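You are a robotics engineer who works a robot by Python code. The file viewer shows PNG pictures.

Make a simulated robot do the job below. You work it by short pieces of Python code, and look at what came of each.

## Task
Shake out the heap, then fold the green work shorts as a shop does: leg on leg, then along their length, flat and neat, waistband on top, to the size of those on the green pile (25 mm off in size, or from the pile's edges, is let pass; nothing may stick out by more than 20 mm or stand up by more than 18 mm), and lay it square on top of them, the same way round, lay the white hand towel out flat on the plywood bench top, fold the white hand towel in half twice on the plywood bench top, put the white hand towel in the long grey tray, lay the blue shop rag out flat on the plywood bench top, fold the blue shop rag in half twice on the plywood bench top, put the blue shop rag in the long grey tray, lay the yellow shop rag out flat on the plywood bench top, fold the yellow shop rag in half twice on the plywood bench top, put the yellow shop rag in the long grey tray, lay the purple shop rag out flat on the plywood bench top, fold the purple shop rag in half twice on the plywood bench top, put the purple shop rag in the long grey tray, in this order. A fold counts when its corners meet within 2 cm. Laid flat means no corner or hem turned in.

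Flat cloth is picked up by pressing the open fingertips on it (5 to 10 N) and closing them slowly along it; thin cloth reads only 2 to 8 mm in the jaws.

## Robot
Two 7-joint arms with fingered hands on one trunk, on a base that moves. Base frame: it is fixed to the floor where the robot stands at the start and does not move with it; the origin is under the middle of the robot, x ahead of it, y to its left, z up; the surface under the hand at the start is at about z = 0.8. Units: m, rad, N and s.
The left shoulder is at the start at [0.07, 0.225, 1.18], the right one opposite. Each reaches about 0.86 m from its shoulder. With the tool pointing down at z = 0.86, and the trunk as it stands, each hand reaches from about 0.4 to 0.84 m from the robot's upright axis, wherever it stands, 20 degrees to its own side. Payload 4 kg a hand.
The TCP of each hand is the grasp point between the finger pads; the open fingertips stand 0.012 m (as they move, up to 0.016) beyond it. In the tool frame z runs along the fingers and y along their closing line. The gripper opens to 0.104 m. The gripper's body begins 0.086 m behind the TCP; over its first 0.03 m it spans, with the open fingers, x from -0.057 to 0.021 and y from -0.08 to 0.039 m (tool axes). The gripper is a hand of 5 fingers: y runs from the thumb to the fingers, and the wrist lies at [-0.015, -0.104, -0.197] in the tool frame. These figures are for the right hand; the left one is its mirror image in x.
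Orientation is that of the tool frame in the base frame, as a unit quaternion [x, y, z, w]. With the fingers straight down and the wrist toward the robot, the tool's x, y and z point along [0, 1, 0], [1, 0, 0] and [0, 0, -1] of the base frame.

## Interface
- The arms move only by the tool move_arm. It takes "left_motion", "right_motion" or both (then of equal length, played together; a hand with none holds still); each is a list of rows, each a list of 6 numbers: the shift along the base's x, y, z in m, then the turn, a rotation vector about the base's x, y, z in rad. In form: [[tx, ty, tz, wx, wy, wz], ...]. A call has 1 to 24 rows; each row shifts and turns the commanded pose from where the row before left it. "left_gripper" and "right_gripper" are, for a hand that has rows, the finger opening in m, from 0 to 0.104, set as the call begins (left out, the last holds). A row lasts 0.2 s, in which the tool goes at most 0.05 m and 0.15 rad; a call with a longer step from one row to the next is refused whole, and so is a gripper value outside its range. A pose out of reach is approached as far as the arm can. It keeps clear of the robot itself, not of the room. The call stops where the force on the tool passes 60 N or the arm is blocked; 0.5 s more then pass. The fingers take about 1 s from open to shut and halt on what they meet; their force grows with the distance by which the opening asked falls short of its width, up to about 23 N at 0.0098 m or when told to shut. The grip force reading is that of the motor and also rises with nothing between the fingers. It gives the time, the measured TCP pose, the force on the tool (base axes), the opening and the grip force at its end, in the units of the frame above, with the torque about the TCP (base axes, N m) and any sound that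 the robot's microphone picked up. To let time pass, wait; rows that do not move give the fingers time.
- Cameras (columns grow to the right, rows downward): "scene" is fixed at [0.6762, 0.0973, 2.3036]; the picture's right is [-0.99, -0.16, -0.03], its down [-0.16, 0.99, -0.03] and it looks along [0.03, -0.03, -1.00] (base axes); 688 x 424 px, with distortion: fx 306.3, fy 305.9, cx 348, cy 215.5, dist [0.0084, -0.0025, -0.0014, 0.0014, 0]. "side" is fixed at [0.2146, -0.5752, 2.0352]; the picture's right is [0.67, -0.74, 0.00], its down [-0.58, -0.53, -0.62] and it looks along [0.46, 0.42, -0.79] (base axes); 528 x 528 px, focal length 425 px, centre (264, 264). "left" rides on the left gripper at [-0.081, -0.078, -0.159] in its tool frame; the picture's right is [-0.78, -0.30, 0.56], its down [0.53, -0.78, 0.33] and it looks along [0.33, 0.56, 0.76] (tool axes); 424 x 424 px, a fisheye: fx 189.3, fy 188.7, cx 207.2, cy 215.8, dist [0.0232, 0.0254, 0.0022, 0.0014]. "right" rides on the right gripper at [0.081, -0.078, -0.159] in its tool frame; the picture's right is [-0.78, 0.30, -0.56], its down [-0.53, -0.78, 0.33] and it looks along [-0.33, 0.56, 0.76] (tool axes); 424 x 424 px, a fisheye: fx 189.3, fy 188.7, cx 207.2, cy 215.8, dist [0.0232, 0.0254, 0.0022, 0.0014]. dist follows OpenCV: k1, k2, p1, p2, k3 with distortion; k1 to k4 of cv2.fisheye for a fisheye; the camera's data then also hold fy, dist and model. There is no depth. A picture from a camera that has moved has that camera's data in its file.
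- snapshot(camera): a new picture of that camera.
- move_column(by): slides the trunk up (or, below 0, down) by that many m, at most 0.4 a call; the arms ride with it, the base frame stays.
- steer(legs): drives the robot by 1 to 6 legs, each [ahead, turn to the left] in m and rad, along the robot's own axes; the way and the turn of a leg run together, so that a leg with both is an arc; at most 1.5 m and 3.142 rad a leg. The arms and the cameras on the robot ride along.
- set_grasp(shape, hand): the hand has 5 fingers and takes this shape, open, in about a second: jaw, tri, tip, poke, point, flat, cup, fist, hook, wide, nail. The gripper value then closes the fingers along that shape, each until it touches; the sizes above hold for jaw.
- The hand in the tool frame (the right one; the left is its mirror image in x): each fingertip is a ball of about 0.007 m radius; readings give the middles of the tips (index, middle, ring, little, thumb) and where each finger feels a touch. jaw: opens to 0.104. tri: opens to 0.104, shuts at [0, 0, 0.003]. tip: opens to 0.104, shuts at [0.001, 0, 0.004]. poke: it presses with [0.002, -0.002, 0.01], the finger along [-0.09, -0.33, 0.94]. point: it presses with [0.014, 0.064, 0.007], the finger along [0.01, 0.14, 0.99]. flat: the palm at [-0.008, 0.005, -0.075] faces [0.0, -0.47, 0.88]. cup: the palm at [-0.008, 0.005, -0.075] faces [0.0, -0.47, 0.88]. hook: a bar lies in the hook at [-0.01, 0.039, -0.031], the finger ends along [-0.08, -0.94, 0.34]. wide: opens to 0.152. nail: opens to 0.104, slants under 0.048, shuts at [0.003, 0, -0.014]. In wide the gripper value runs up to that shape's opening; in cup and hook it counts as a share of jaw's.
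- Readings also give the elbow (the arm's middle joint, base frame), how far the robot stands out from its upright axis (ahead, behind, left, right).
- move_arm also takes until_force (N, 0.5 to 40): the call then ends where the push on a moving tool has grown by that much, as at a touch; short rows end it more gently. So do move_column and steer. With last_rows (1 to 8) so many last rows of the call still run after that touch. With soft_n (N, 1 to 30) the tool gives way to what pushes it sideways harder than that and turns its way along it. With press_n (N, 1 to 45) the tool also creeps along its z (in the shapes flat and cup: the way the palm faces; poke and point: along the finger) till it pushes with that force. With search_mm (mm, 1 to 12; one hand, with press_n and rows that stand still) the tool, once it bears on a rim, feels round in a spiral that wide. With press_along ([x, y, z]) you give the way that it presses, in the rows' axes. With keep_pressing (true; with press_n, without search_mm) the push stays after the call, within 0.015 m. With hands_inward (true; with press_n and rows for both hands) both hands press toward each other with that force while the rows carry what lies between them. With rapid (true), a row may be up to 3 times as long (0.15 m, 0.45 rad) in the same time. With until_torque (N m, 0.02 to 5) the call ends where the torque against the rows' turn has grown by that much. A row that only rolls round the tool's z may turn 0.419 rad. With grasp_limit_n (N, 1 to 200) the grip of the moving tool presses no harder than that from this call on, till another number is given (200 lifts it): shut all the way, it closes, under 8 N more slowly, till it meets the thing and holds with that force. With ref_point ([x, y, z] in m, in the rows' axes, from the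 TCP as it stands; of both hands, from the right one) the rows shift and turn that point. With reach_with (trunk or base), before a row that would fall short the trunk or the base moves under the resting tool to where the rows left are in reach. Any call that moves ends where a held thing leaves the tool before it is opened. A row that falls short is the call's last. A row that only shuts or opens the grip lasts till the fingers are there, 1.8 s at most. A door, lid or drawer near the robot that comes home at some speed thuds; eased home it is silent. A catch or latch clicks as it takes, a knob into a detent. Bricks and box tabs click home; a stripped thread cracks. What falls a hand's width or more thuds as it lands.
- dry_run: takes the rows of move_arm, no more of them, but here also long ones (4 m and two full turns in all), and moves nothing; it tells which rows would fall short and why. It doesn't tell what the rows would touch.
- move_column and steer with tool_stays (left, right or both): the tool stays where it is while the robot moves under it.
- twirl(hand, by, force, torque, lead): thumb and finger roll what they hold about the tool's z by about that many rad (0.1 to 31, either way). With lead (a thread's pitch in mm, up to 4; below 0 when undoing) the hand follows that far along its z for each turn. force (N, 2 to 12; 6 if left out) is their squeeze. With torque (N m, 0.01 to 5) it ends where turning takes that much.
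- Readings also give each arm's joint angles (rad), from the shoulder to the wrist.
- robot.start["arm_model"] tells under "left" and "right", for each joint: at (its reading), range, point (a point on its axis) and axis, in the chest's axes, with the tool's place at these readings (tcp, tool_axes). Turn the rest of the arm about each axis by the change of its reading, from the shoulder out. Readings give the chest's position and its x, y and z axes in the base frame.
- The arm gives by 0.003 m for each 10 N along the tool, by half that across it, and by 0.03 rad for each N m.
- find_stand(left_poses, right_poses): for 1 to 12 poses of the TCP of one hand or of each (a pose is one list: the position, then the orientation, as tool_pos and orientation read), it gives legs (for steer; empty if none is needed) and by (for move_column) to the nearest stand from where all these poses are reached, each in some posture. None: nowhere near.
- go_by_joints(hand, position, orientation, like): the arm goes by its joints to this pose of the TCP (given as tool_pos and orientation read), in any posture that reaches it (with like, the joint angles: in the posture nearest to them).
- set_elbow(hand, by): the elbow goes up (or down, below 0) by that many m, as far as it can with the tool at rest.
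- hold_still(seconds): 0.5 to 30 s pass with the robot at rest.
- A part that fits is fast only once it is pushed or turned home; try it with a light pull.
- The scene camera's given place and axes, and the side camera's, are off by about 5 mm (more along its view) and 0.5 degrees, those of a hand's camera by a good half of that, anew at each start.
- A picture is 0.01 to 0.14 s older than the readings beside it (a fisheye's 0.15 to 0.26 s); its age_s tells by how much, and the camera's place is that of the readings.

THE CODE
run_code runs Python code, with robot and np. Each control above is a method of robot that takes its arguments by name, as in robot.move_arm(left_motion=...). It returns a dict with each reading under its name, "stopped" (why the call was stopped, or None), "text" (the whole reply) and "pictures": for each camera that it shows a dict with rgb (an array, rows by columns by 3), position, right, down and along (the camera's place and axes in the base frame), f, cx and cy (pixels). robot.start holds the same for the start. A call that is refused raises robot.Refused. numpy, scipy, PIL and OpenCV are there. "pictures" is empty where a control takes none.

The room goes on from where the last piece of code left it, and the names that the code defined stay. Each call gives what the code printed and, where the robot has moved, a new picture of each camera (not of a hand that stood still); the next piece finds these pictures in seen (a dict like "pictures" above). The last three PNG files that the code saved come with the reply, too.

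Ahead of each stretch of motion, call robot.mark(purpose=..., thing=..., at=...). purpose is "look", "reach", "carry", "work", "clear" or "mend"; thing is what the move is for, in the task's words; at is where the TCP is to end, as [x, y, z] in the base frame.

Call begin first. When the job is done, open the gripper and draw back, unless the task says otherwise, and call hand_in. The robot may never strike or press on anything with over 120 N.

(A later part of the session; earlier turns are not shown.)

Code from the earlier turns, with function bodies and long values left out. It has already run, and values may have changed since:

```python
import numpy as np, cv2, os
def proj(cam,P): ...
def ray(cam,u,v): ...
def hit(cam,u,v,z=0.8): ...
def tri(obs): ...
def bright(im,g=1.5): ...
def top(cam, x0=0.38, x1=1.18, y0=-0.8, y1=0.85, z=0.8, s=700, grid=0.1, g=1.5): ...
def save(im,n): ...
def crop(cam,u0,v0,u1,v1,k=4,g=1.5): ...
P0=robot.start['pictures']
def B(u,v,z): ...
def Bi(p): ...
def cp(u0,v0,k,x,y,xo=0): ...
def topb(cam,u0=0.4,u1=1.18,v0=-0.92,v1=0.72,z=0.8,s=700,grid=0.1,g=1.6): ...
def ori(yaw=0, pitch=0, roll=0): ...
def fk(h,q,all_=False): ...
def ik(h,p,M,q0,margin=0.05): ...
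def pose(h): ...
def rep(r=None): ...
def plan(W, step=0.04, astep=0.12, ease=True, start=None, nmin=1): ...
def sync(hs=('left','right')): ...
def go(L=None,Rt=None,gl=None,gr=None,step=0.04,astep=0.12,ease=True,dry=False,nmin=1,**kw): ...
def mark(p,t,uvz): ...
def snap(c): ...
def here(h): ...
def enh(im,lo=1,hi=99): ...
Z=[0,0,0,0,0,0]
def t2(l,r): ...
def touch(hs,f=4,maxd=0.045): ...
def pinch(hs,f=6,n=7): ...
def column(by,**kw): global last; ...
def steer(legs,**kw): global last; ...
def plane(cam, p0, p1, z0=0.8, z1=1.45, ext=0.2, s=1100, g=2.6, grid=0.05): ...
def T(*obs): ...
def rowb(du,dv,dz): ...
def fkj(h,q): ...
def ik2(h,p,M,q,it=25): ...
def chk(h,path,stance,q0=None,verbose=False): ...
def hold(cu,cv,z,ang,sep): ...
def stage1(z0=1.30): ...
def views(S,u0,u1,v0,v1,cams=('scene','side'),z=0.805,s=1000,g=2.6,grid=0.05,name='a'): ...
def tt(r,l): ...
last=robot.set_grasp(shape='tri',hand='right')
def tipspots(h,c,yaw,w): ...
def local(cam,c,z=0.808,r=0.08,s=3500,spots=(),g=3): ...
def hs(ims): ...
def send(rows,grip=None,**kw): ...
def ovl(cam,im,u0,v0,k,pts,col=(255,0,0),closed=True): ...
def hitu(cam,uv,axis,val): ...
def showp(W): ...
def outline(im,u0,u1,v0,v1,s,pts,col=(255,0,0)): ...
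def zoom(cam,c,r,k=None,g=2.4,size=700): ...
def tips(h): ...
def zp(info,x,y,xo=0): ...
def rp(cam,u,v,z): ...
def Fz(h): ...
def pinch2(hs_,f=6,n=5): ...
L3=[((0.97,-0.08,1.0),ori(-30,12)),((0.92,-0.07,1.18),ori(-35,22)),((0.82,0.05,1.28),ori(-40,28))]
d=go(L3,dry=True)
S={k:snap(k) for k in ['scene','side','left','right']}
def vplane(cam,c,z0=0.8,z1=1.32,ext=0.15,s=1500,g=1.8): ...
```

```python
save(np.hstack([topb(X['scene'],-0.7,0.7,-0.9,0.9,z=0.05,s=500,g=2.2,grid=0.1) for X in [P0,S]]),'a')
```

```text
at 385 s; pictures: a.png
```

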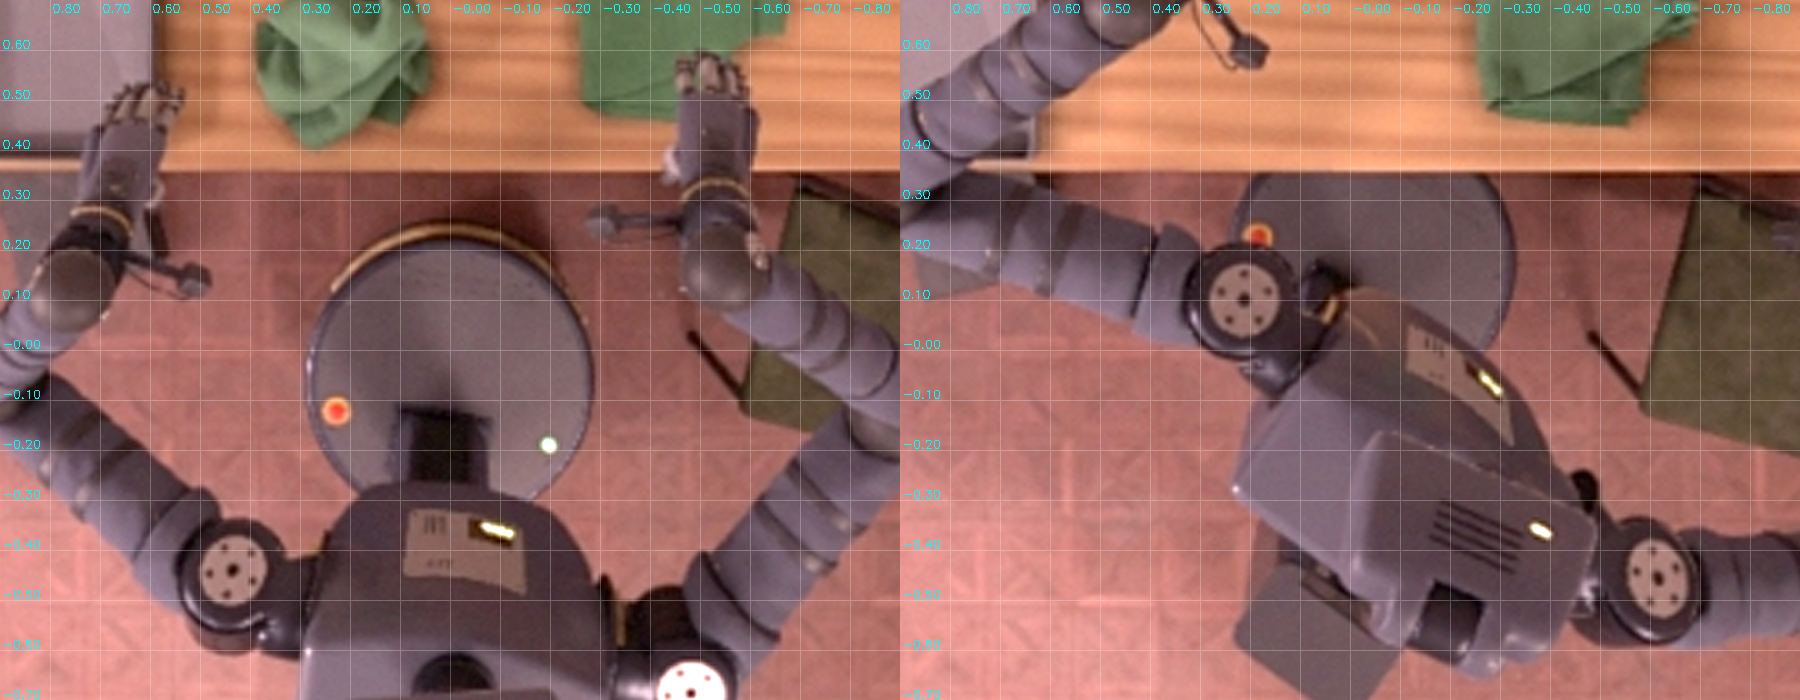

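```python
mark('carry','white hand towel',(0.82,0.05,1.28))
steer([[-0.26,0],[0.03,0.617],[0.09,0]],tool_stays='left');rep()
S={k:snap(k) for k in ['scene','side','left','right']}
save(hs([vplane(S['side'],(0.82,0.05)),vplane(S['right'],(0.82,0.05)),zoom(S['scene'],(0.82,0.05,1.05),30,g=1.8,size=780)[0]]),'a')
```

```text
base uv [0.123 0.106] heading 0.2 None
t 398.2 stopped None base [0.1056, 0.1232, 0.153] chest z 1.2474
  left uvz [0.8183 0.0497 1.2781] yaw -40 z [ 0.36 -0.29 -0.89] F [0.8, 0.3, 0.1] w 0.0001 g 23.3 q [ 1.5   0.19 -0.91  1.25  1.   -1.06  0.24] el [0.52 0.38 1.24]
  right uvz [ 0.6903 -0.1157  0.9987] yaw 25 z [ 0.16  0.08 -0.98] F [-0.2, -0.7, -0.2] w 0.0324 g 0.1 q [ 0.93  1.05 -1.    1.95  0.96 -0.9   0.45] el [ 0.34 -0.4   1.15]
at 398 s; pictures: scene, right, side, a.png
```

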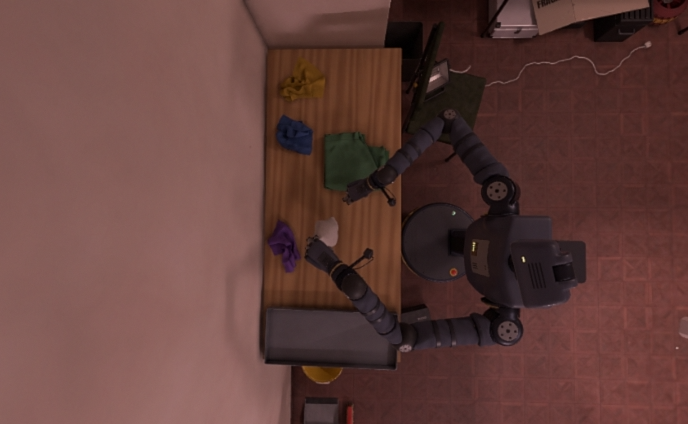

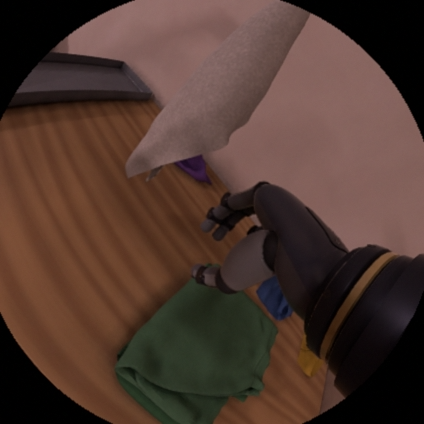

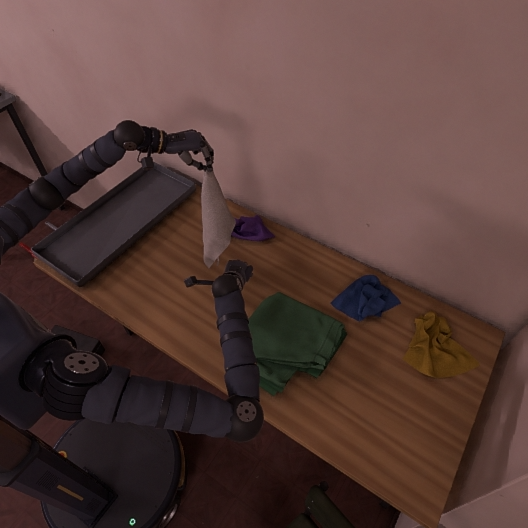

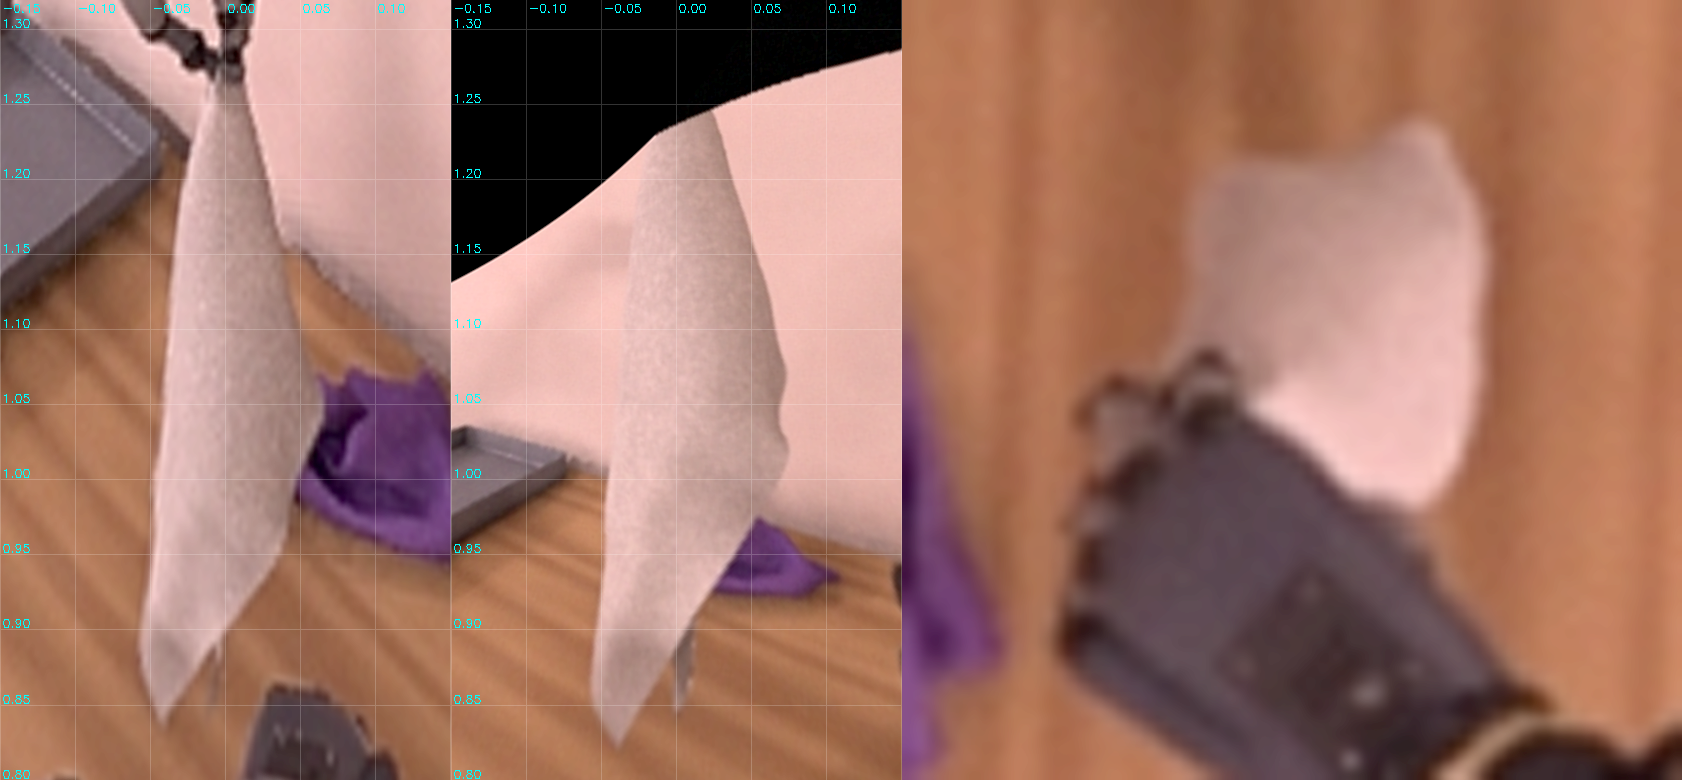

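```python
S={k:snap(k) for k in ['scene','side','left','right']}
a,ia=zoom(S['left'],(0.82,0.05,1.1),80,g=1.8,size=800);b,ib=zoom(S['side'],(0.82,0.05,1.05),65,g=1.8,size=800);c_,ic=zoom(S['right'],(0.82,0.05,1.0),100,g=1.8,size=800)
save(hs([a,b]),'a');save(c_,'b')
```

```text
at 401 s; pictures: a.png, b.png
```

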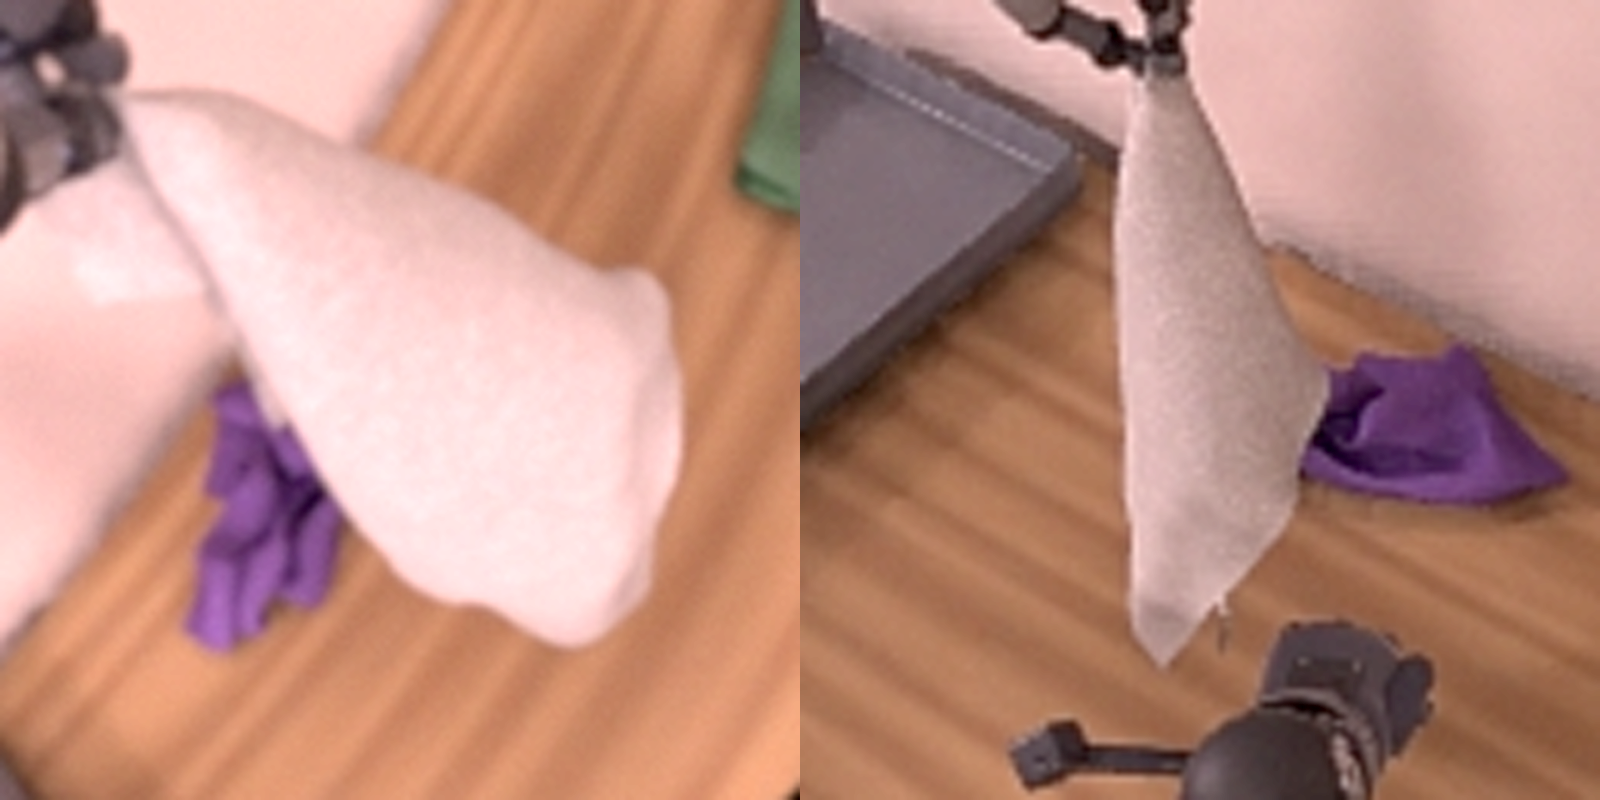

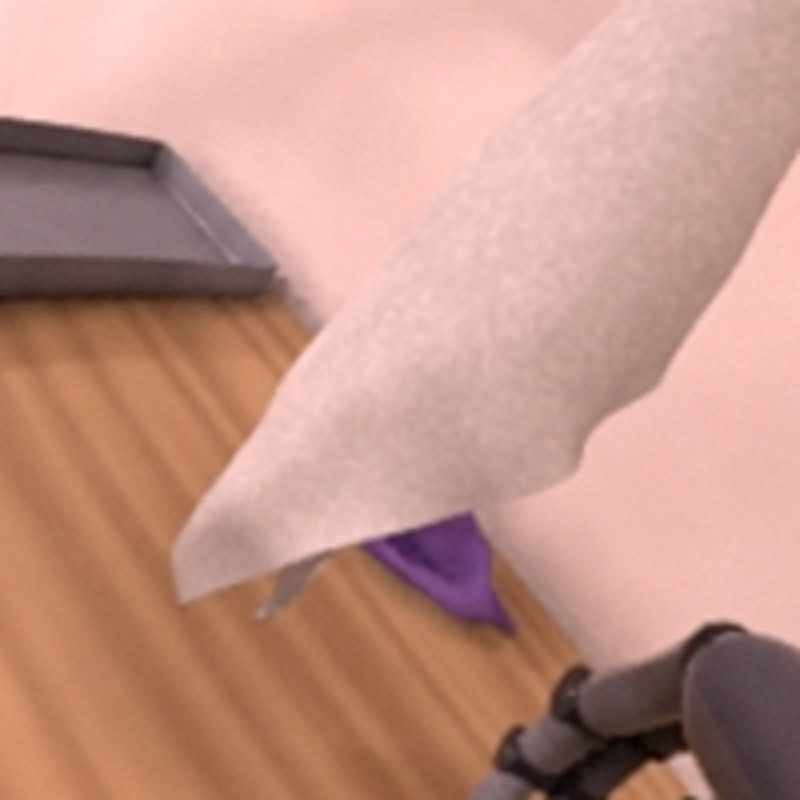

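```python
print('G',T((S['side'],*zp(ib,1163,667,800)),(S['right'],*zp(ic,183,603))))
print('F',T((S['side'],*zp(ib,1222,655,800)),(S['right'],*zp(ic,257,619))))
print('k1',T((S['side'],*zp(ib,1290,520,800)),(S['right'],*zp(ic,578,466)),(S['left'],*zp(ia,660,280))))
print('k2',T((S['side'],*zp(ib,1330,385,800)),(S['right'],*zp(ic,660,382))))
print('A',[Bi(hit(S['left'],*zp(ia,92,300),z)).round(3) for z in (1.25,1.23,1.21)])
print('E',[Bi(hit(S['left'],*zp(ia,275,428),z)).round(3) for z in (1.12,1.08,1.04,1.0)])
print(last["left joints allow a turn about the tool's z of"] if "left joints allow a turn about the tool's z of" in last else None)
print([(k,Bi(S[k]['position']).round(3)) for k in S])
```

```text
G (array([0.7805, 0.0692, 0.8556]), array([0.0014, 0.0014]))
F (array([0.7921, 0.0336, 0.8802]), array([0.0009, 0.0009]))
k1 (array([ 0.7796, -0.0341,  1.0527]), array([0.0019, 0.0016, 0.0017]))
k2 (array([ 0.8476, -0.0144,  1.0768]), array([0.0014, 0.0014]))
A [array([0.806, 0.079, 1.25 ]), array([0.828, 0.079, 1.23 ]), array([0.851, 0.079, 1.21 ])]
E [array([0.842, 0.08 , 1.12 ]), array([0.871, 0.08 , 1.08 ]), array([0.899, 0.08 , 1.04 ]), array([0.927, 0.08 , 1.   ])]
None
[('scene', array([ 0.683, -0.005,  2.304])), ('side', array([ 0.126, -0.601,  2.035])), ('left', array([0.657, 0.079, 1.382])), ('right', array([ 0.56 , -0.089,  1.142]))]
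at 401 s; pictures: none, as the robot has not moved
```

```python
mark('work','white hand towel',(0.72,0.24,1.09))
L3=[((0.75,0.0,1.245),ori(-40,25)),((0.73,0.07,1.19),ori(-40,25)),((0.72,0.24,1.09),ori(-40,22))]
R3=[((0.64,-0.15,0.99),ori(35,10)),((0.64,-0.13,0.98),ori(40,8)),((0.66,-0.06,0.93),ori(50,5))]
d=go(L3,R3,step=0.03,dry=True)
if 'every row' in d['text']:
    go(L3,R3,None,0.04,step=0.03);rep()
S={k:snap(k) for k in ['scene','side','left','right']}
save(np.hstack([topb(S[k],0.55,0.9,-0.12,0.28,z=0.803,s=1500,g=1.8,grid=0.05) for k in ['scene','side','right']]),'a')
save(hs([crop(S['left'],0,0,424,424,1.8),crop(S['right'],0,0,424,424,1.8)]),'b')
```

```text
dry 14 every row is in reach
left fingertips at the last pose, as now bent (base frame): [[0.674, 0.337, 1.087], [0.681, 0.354, 1.086], [0.665, 0.382, 1.148], [0.669, 0.394, 1.153], [0.67, 0.35, 1.083]]
right fingertips at the last pose, as now bent (base frame): [[0.667, 0.065, 0.929], [0.682, 0.055, 0.928], [0.677, 0.015, 0.985], [0.685, 0.008, 0.991], [0.649, 0.018, 0.925]]
t 404.5 stopped None base [0.1055, 0.1232, 0.153] chest z 1.2459
  left uvz [0.7203 0.2409 1.0893] yaw -40 z [ 0.29 -0.24 -0.93] F [0.9, 1.4, -0.2] w 0.0001 g 22.7 q [ 1.01  0.85 -0.87  1.88  1.13 -0.89  0.18] el [0.39 0.57 1.13]
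  right uvz [ 0.6596 -0.0609  0.9314] yaw 50 z [ 0.06  0.07 -1.  ] F [0.8, 0.4, -0.7] w 0.0393 g 0.0 q [ 0.9   0.93 -1.1   1.83  1.24 -0.85 -0.09] el [ 0.37 -0.37  1.12]
at 405 s; pictures: scene, right, left, side, a.png, b.png
```

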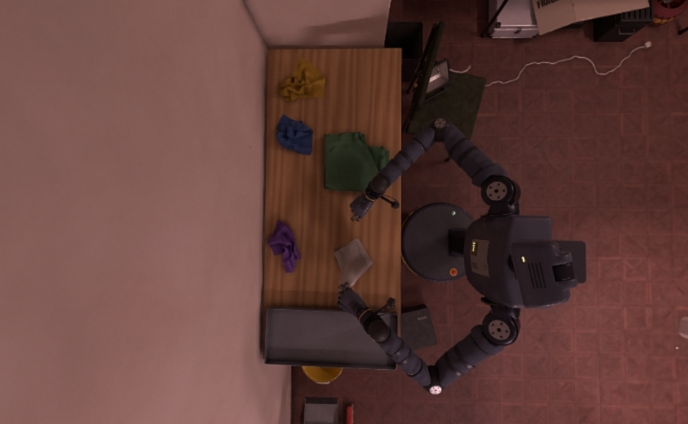

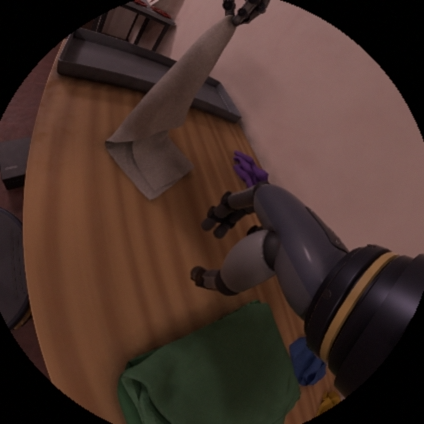

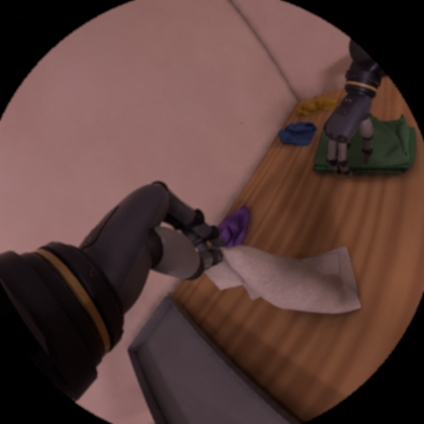

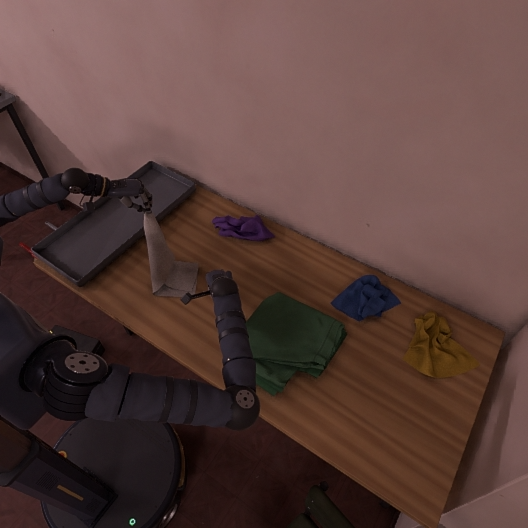

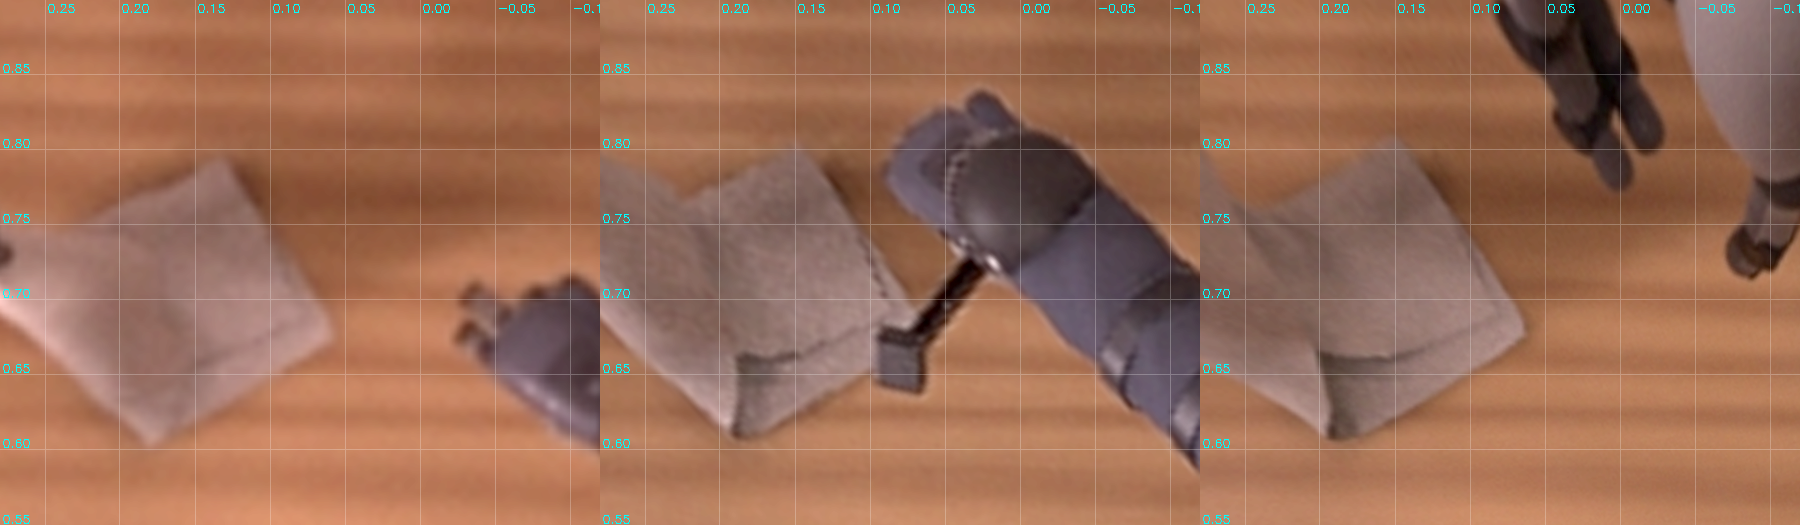

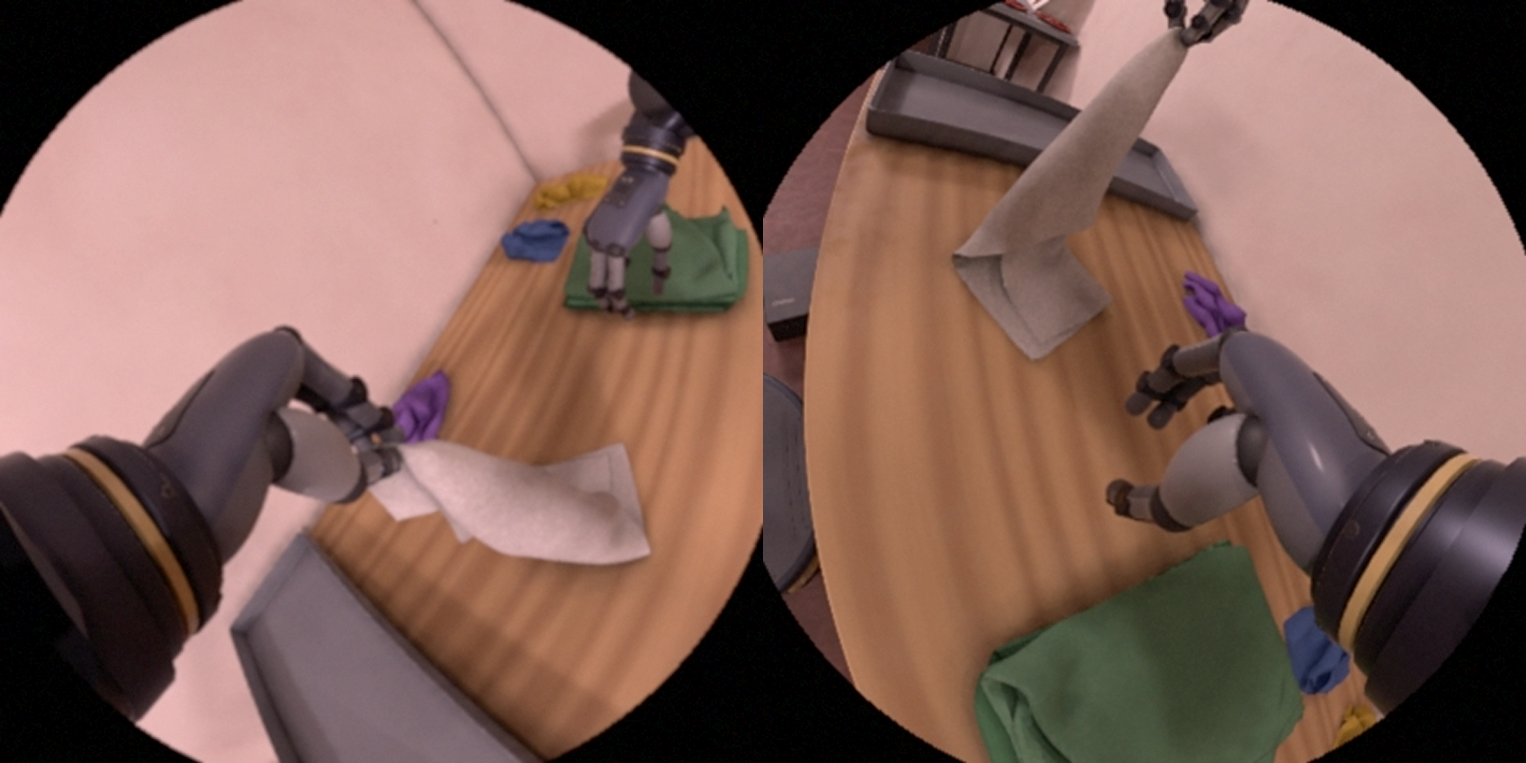

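```python
cF=np.array([0.706,0.121]);yF=60
mark('reach','white hand towel',(cF[0],cF[1],0.813))
L3=[((0.72,0.275,1.06),ori(-40,22)),((0.72,0.30,1.025),ori(-40,22))]
R3=[((0.69,0.06,0.89),ori(56,3)),((cF[0],cF[1],0.845),ori(yF,3))]
d=go(L3,R3,step=0.035,dry=True)
if 'every row' in d['text']:
    go(L3,R3,None,0.04,step=0.035);rep()
def look(h,c=None,z=0.803,r=0.07,g=1.8):
    cam=snap(h);t=tips(h)[[0,1,4]]
    if c is None: c=Bi(pose(h)[0])[:2]
    return local(cam,c,z=z,r=r,spots=[x[:2] for x in t],g=g,s=4000)
save(look('right'),'a')
```

```text
dry 7 every row is in reach
left fingertips at the last pose, as now bent (base frame): [[0.665, 0.396, 1.022], [0.672, 0.413, 1.02], [0.656, 0.442, 1.083], [0.66, 0.453, 1.087], [0.661, 0.409, 1.018]]
right fingertips at the last pose, as now bent (base frame): [[0.682, 0.253, 0.843], [0.698, 0.246, 0.843], [0.7, 0.206, 0.9], [0.709, 0.201, 0.906], [0.67, 0.199, 0.841]]
t 406.7 stopped None base [0.1055, 0.1232, 0.153] chest z 1.2463
  left uvz [0.7207 0.3019 1.0245] yaw -40 z [ 0.29 -0.24 -0.93] F [0.2, -0.2, -1.4] w 0.0001 g 23.4 q [ 0.87  0.99 -0.89  1.82  1.27 -0.68 -0.05] el [0.35 0.6  1.13]
  right uvz [0.7056 0.1209 0.8467] yaw 60 z [ 0.03  0.04 -1.  ] F [1.1, 0.7, 1.1] w 0.0393 g 0.0 q [ 0.95  0.36 -1.24  1.32  1.12 -0.82 -0.21] el [ 0.45 -0.22  1.07]
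at 407 s; pictures: scene, right, left, side, a.png
```

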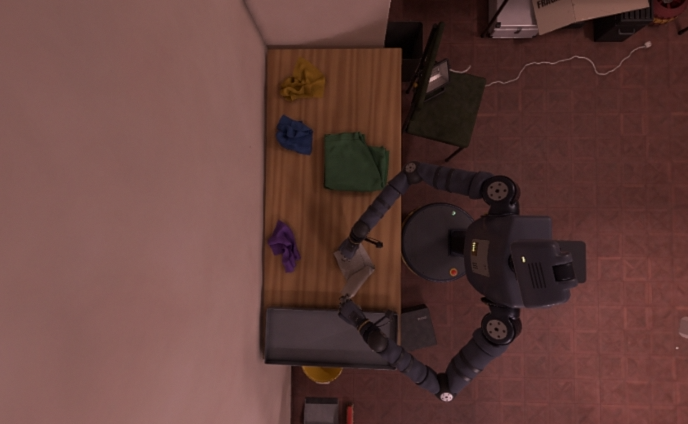

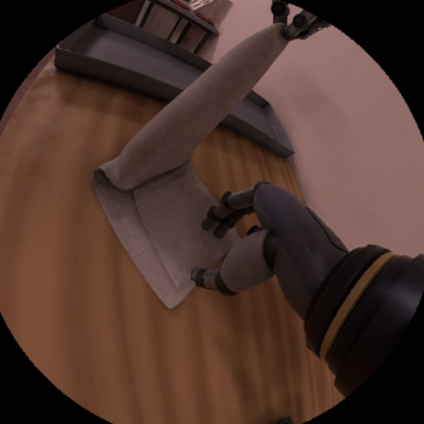

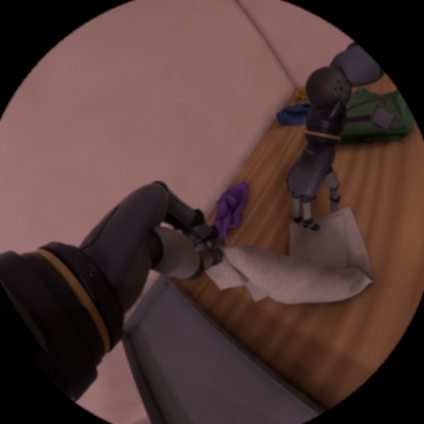

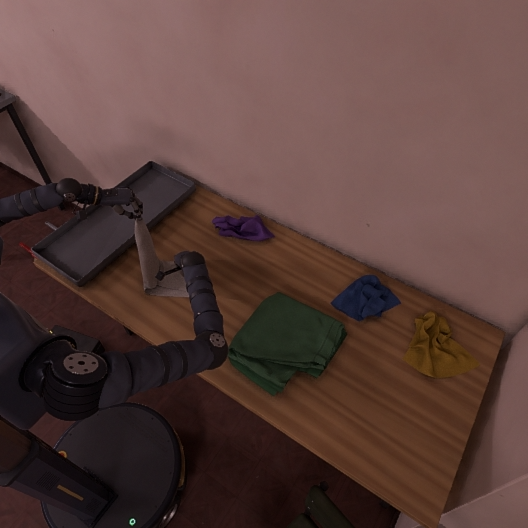

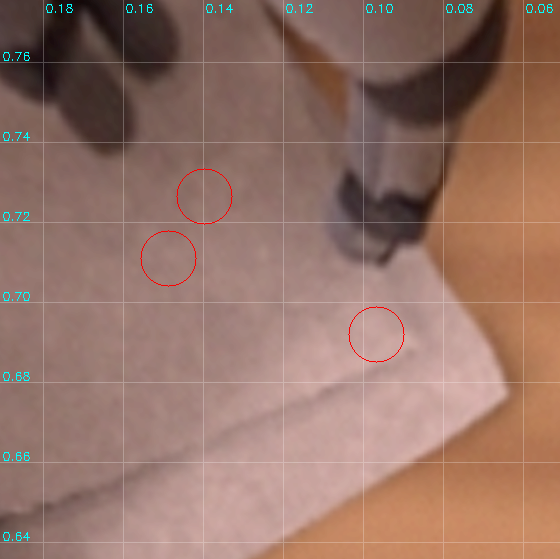

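```python
go(None,[((0.709,0.122,0.8165),None)],step=0.015)
pinch2('right',f=6)
go(None,[((0.715,0.122,0.87),None)],step=0.02);rep()
S={k:snap(k) for k in ['left','side','right']}
save(hs([zoom(S['left'],(0.71,0.12,0.83),50,g=1.8,size=630)[0],crop(S['right'],100,140,310,350,3,g=1.8)]),'a')
```

```text
press {'right': 0.8157} {'right': 2.62} {'right': 6.4} tq {'right': 0.188} {'right': [0.813, 0.8131, 0.8111]}
 shut {'right': (0.8137, 0.0002, 22.4, [-0.57, -1.19, 4.73], 3.6)}
t 414.1 stopped None base [0.1055, 0.1232, 0.153] chest z 1.2473
  left uvz [0.7202 0.3003 1.0251] yaw -40 z [ 0.29 -0.24 -0.93] F [-0.6, 0.6, -0.3] w 0.0001 g 22.9 q [ 0.87  0.99 -0.89  1.81  1.27 -0.68 -0.05] el [0.35 0.6  1.13]
  right uvz [0.7142 0.1211 0.867 ] yaw 60 z [ 0.03  0.04 -1.  ] F [0.4, 0.1, -0.5] w 0.0002 g 23.2 q [ 0.99  0.35 -1.24  1.32  1.15 -0.85 -0.2 ] el [ 0.46 -0.22  1.08]
at 414 s; pictures: scene, right, side, a.png
```

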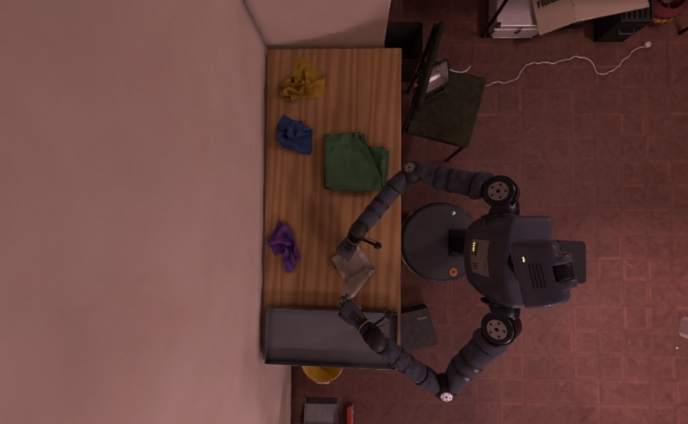

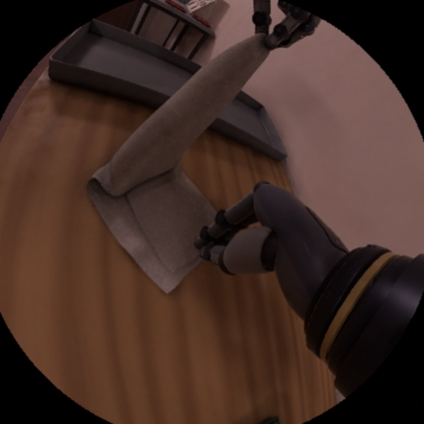

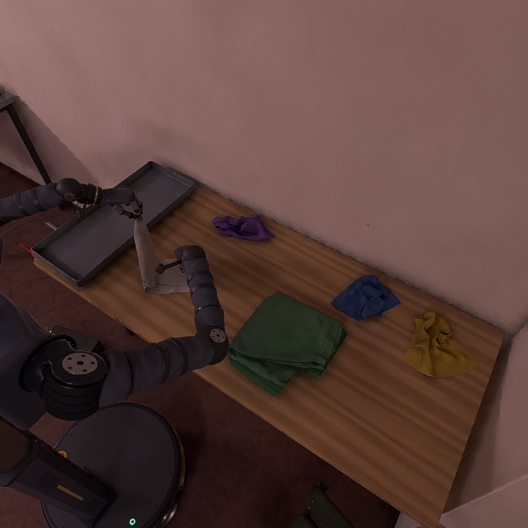

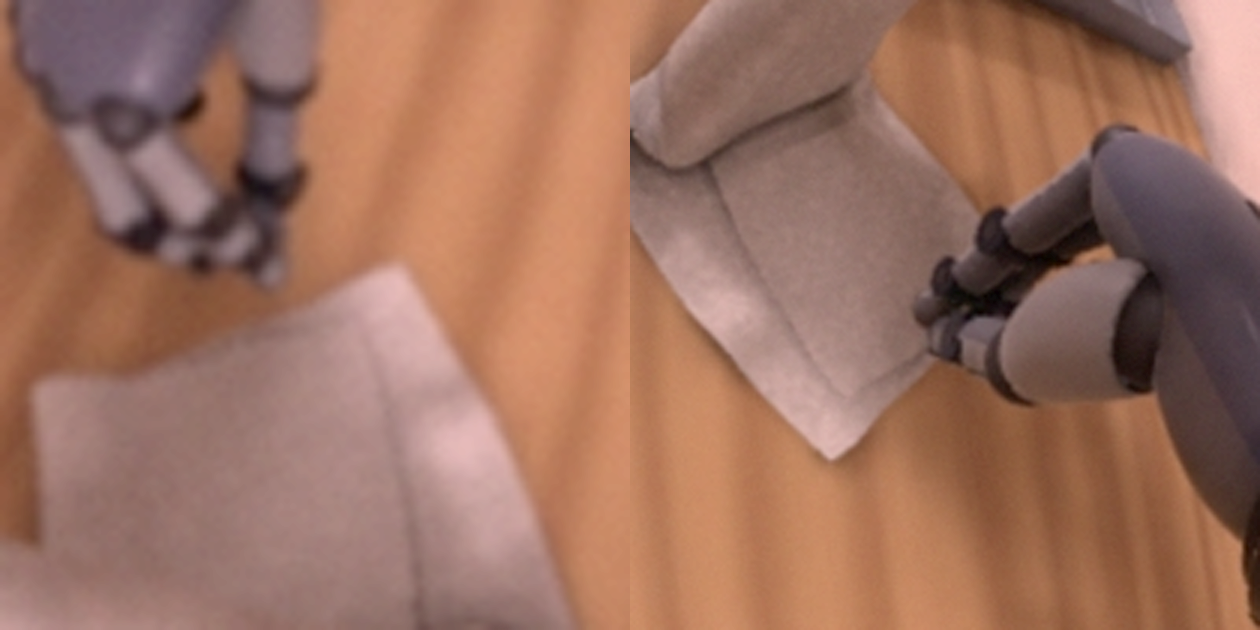

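```python
save(look('right',c=(0.715,0.125),r=0.08),'a')
```

```text
at 416 s; pictures: a.png
```

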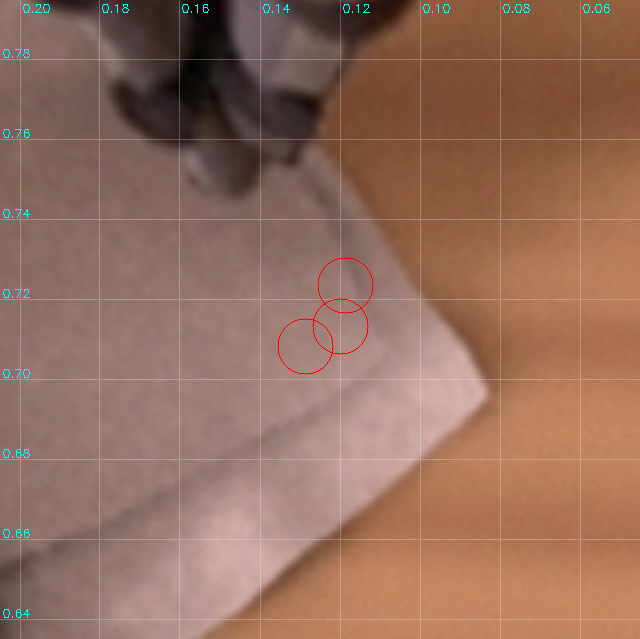

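```python
G=np.array([0.696,0.083]);el=np.array([np.cos(np.radians(128)),np.sin(np.radians(128))]);es=np.array([np.cos(np.radians(38)),np.sin(np.radians(38))])
th=G+0.009*el+0.0125*es;yG=133;dG=np.array([np.cos(np.radians(yG)),np.sin(np.radians(yG))]);cG=th+0.028*dG;print(cG)
R3=[((0.70,0.115,0.868),ori(95,0)),((cG[0],cG[1],0.84),ori(yG,0))]
print(chk('right',R3,(0.123,0.106,0.2,1.247),verbose=True))
d=go(None,R3,dry=True)
if 'every row' in d['text']:
    mark('reach','white hand towel',(cG[0],cG[1],0.813))
    go(None,R3,None,0.042);rep()
    save(look('right'),'a')
```

```text
[0.68121323 0.11826577]
    right [0.7  0.12 0.87] e0.000/0.000 x0.58 m0.65 [ 1.07  0.25 -1.22  1.04  1.61 -1.14 -1.08] el [ 0.48 -0.18  1.1 ] wr [0.72 0.01 1.07]
    right [0.68 0.12 0.84] e0.000/0.000 x0.63 m0.36 [ 1.14 -0.04 -1.26  0.49  1.72 -1.52 -1.88] el [ 0.5  -0.08  1.12] wr [0.76 0.05 1.04]
e0.000/0.000 x0.58 m0.65 | e0.000/0.000 x0.63 m0.36
dry 12 every row is in reach
right fingertips at the last pose, as now bent (base frame): [[0.649, 0.213, 0.836], [0.661, 0.226, 0.837], [0.678, 0.234, 0.9], [0.684, 0.243, 0.906], [0.657, 0.219, 0.838]]
t 421.4 stopped None base [0.1055, 0.1232, 0.153] chest z 1.2469
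  left uvz [0.7203 0.3002 1.0252] yaw -40 z [ 0.29 -0.24 -0.93] F [0.2, 0.1, 0.0] w 0.0001 g 23.3 q [ 0.87  0.99 -0.89  1.81  1.27 -0.68 -0.05] el [0.35 0.6  1.13]
  right uvz [0.6815 0.1178 0.8409] yaw 133 z [-0.    0.01 -1.  ] F [0.3, 0.5, 0.0] w 0.0405 g 0.0 q [ 1.16 -0.06 -1.3   0.44  1.76 -1.52 -1.91] el [ 0.5  -0.08  1.12]
at 421 s; pictures: scene, right, side, a.png
```

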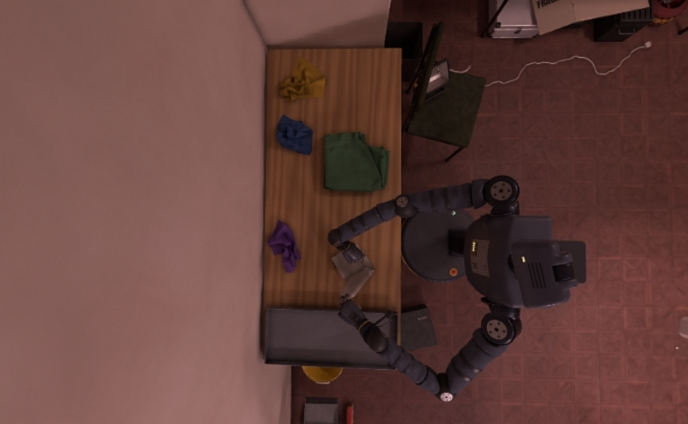

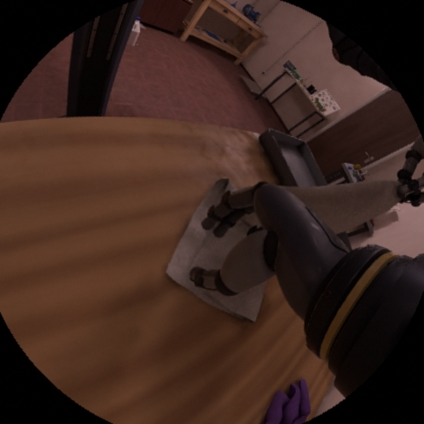

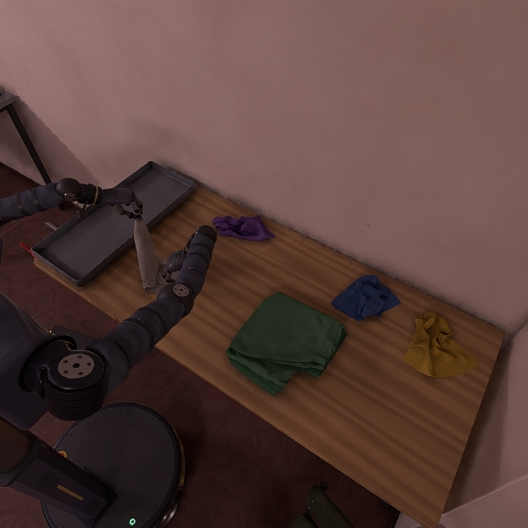

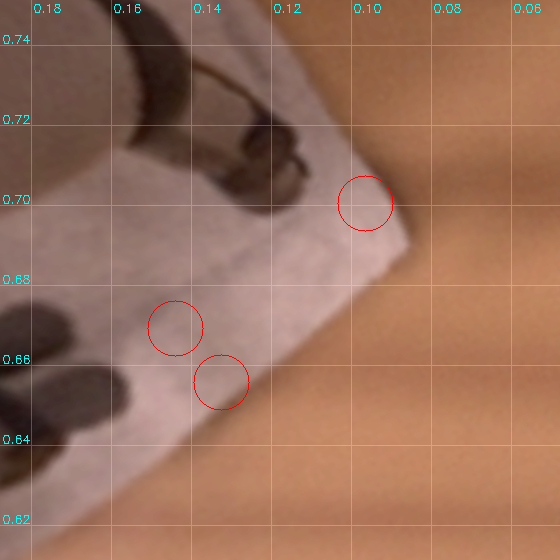

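```python
go(None,[((0.678,0.119,0.8155),None)],step=0.015)
pinch2('right',f=7)
go(None,[((0.675,0.112,0.865),ori(122,0))],step=0.02);rep()
S={k:snap(k) for k in ['left','side','right']}
save(hs([zoom(S['left'],(0.69,0.12,0.83),50,g=1.8,size=630)[0],crop(S['right'],100,140,310,350,3,g=1.8)]),'a')
```

```text
press {'right': 0.8124} {'right': 4.32} {'right': 3.3} tq {'right': -0.115} {'right': [0.8088, 0.8079, 0.8101]}
 shut {'right': (0.813, 0.0021, 0.1, [0.41, -0.65, 7.49], 7.4)}
t 427.4 stopped None base [0.1055, 0.1232, 0.153] chest z 1.2456
  left uvz [0.7197 0.3006 1.0257] yaw -40 z [ 0.29 -0.24 -0.93] F [0.9, 0.4, 0.0] w 0.0001 g 22.8 q [ 0.87  0.99 -0.89  1.82  1.27 -0.69 -0.05] el [0.34 0.6  1.13]
  right uvz [0.674  0.1091 0.8629] yaw 122 z [-0.  0. -1.] F [0.1, -0.6, -0.5] w 0.0 g 22.6 q [ 1.15  0.16 -1.33  0.86  1.81 -1.37 -1.57] el [ 0.49 -0.15  1.11]
at 428 s; pictures: scene, right, side, a.png
```

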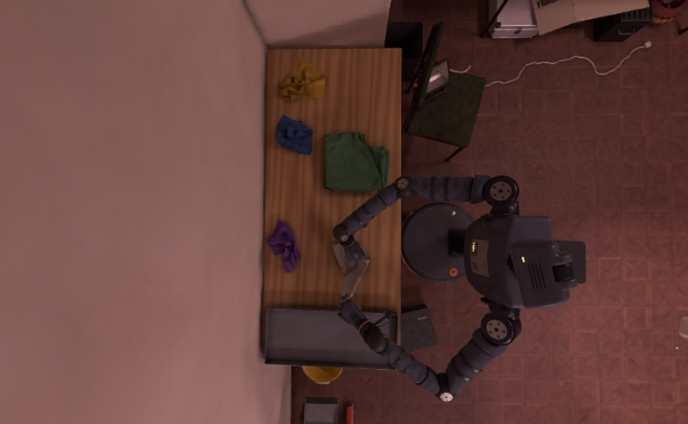

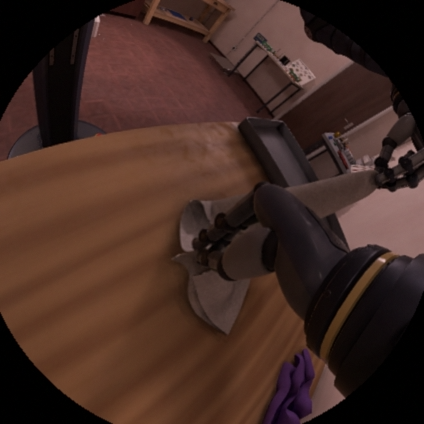

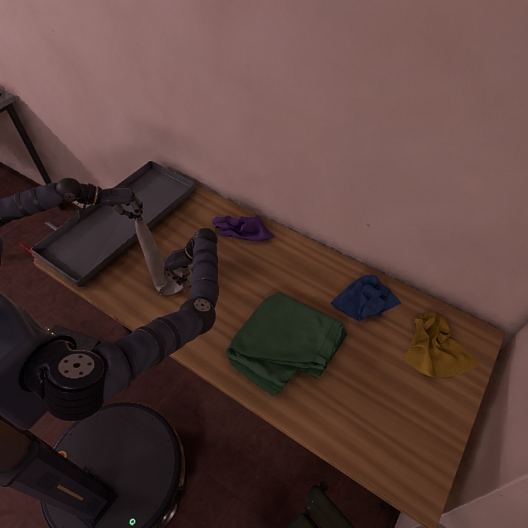

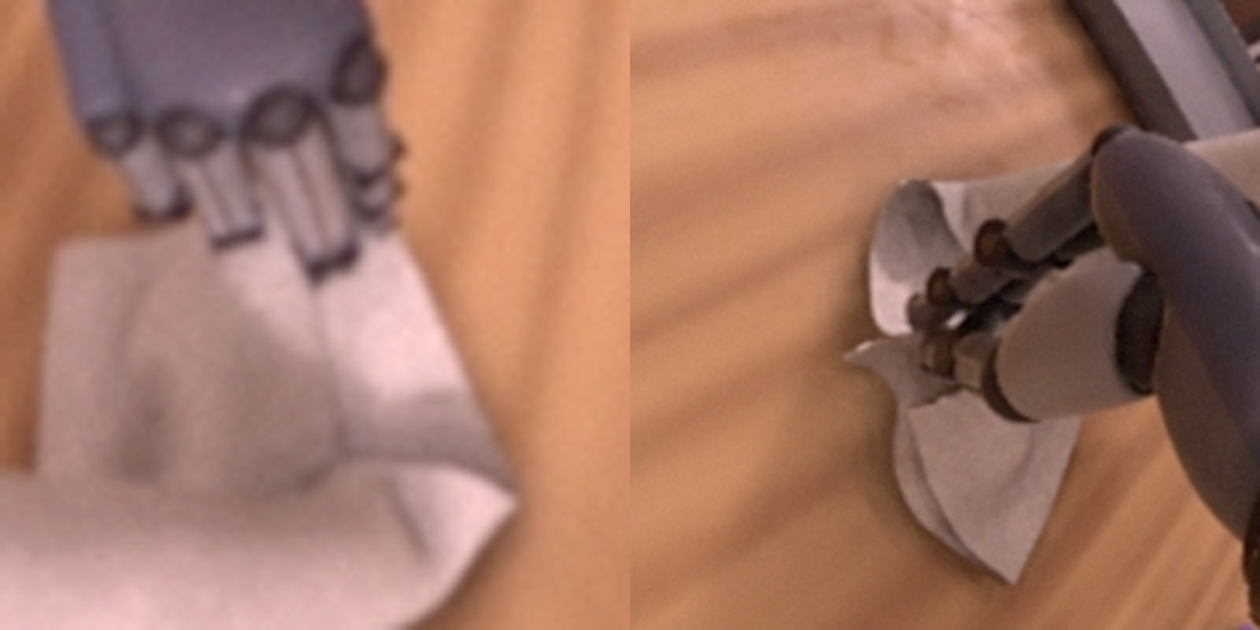

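```python
mark('work','white hand towel',(0.67,-0.04,1.1))
L3=[((0.71,0.30,1.06),ori(-40,20)),((0.68,0.30,1.12),ori(-45,15))]
R3=[((0.67,0.05,0.98),ori(105,0)),((0.67,-0.05,1.12),ori(85,8))]
d=go(L3,R3,dry=True)
if 'every row' in d['text']:
    go(L3,R3,step=0.035);rep()
S={k:snap(k) for k in ['scene','side','left','right']}
save(hs([zoom(S['side'],(0.68,0.12,1.0),95,g=1.8,size=760)[0],zoom(S['scene'],(0.68,0.12,1.0),60,g=1.8,size=760)[0]]),'a')
save(hs([crop(S['left'],0,0,424,424,1.8),crop(S['right'],0,0,424,424,1.8)]),'b')
```

```text
dry 9 every row is in reach
left fingertips at the last pose, as now bent (base frame): [[0.624, 0.39, 1.117], [0.633, 0.407, 1.116], [0.625, 0.432, 1.182], [0.631, 0.443, 1.186], [0.621, 0.404, 1.115]]
right fingertips at the last pose, as now bent (base frame): [[0.658, 0.052, 1.116], [0.678, 0.055, 1.116], [0.695, 0.039, 1.183], [0.707, 0.039, 1.188], [0.67, 0.044, 1.115]]
t 430.2 stopped None base [0.1055, 0.1232, 0.153] chest z 1.2458
  left uvz [0.6796 0.3001 1.1207] yaw -45 z [ 0.19 -0.19 -0.96] F [-0.8, -0.1, 0.2] w 0.0001 g 23.2 q [ 1.09  1.02 -0.83  1.91  1.45 -1.04 -0.02] el [0.36 0.6  1.17]
  right uvz [ 0.6675 -0.0477  1.1194] yaw 85 z [ 0.01  0.14 -0.99] F [0.0, 0.5, -0.4] w 0.0 g 23.0 q [ 1.36  0.82 -1.08  1.55  1.96 -1.33 -0.79] el [ 0.43 -0.35  1.21]
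at 430 s; pictures: scene, right, left, side, a.png, b.png
```

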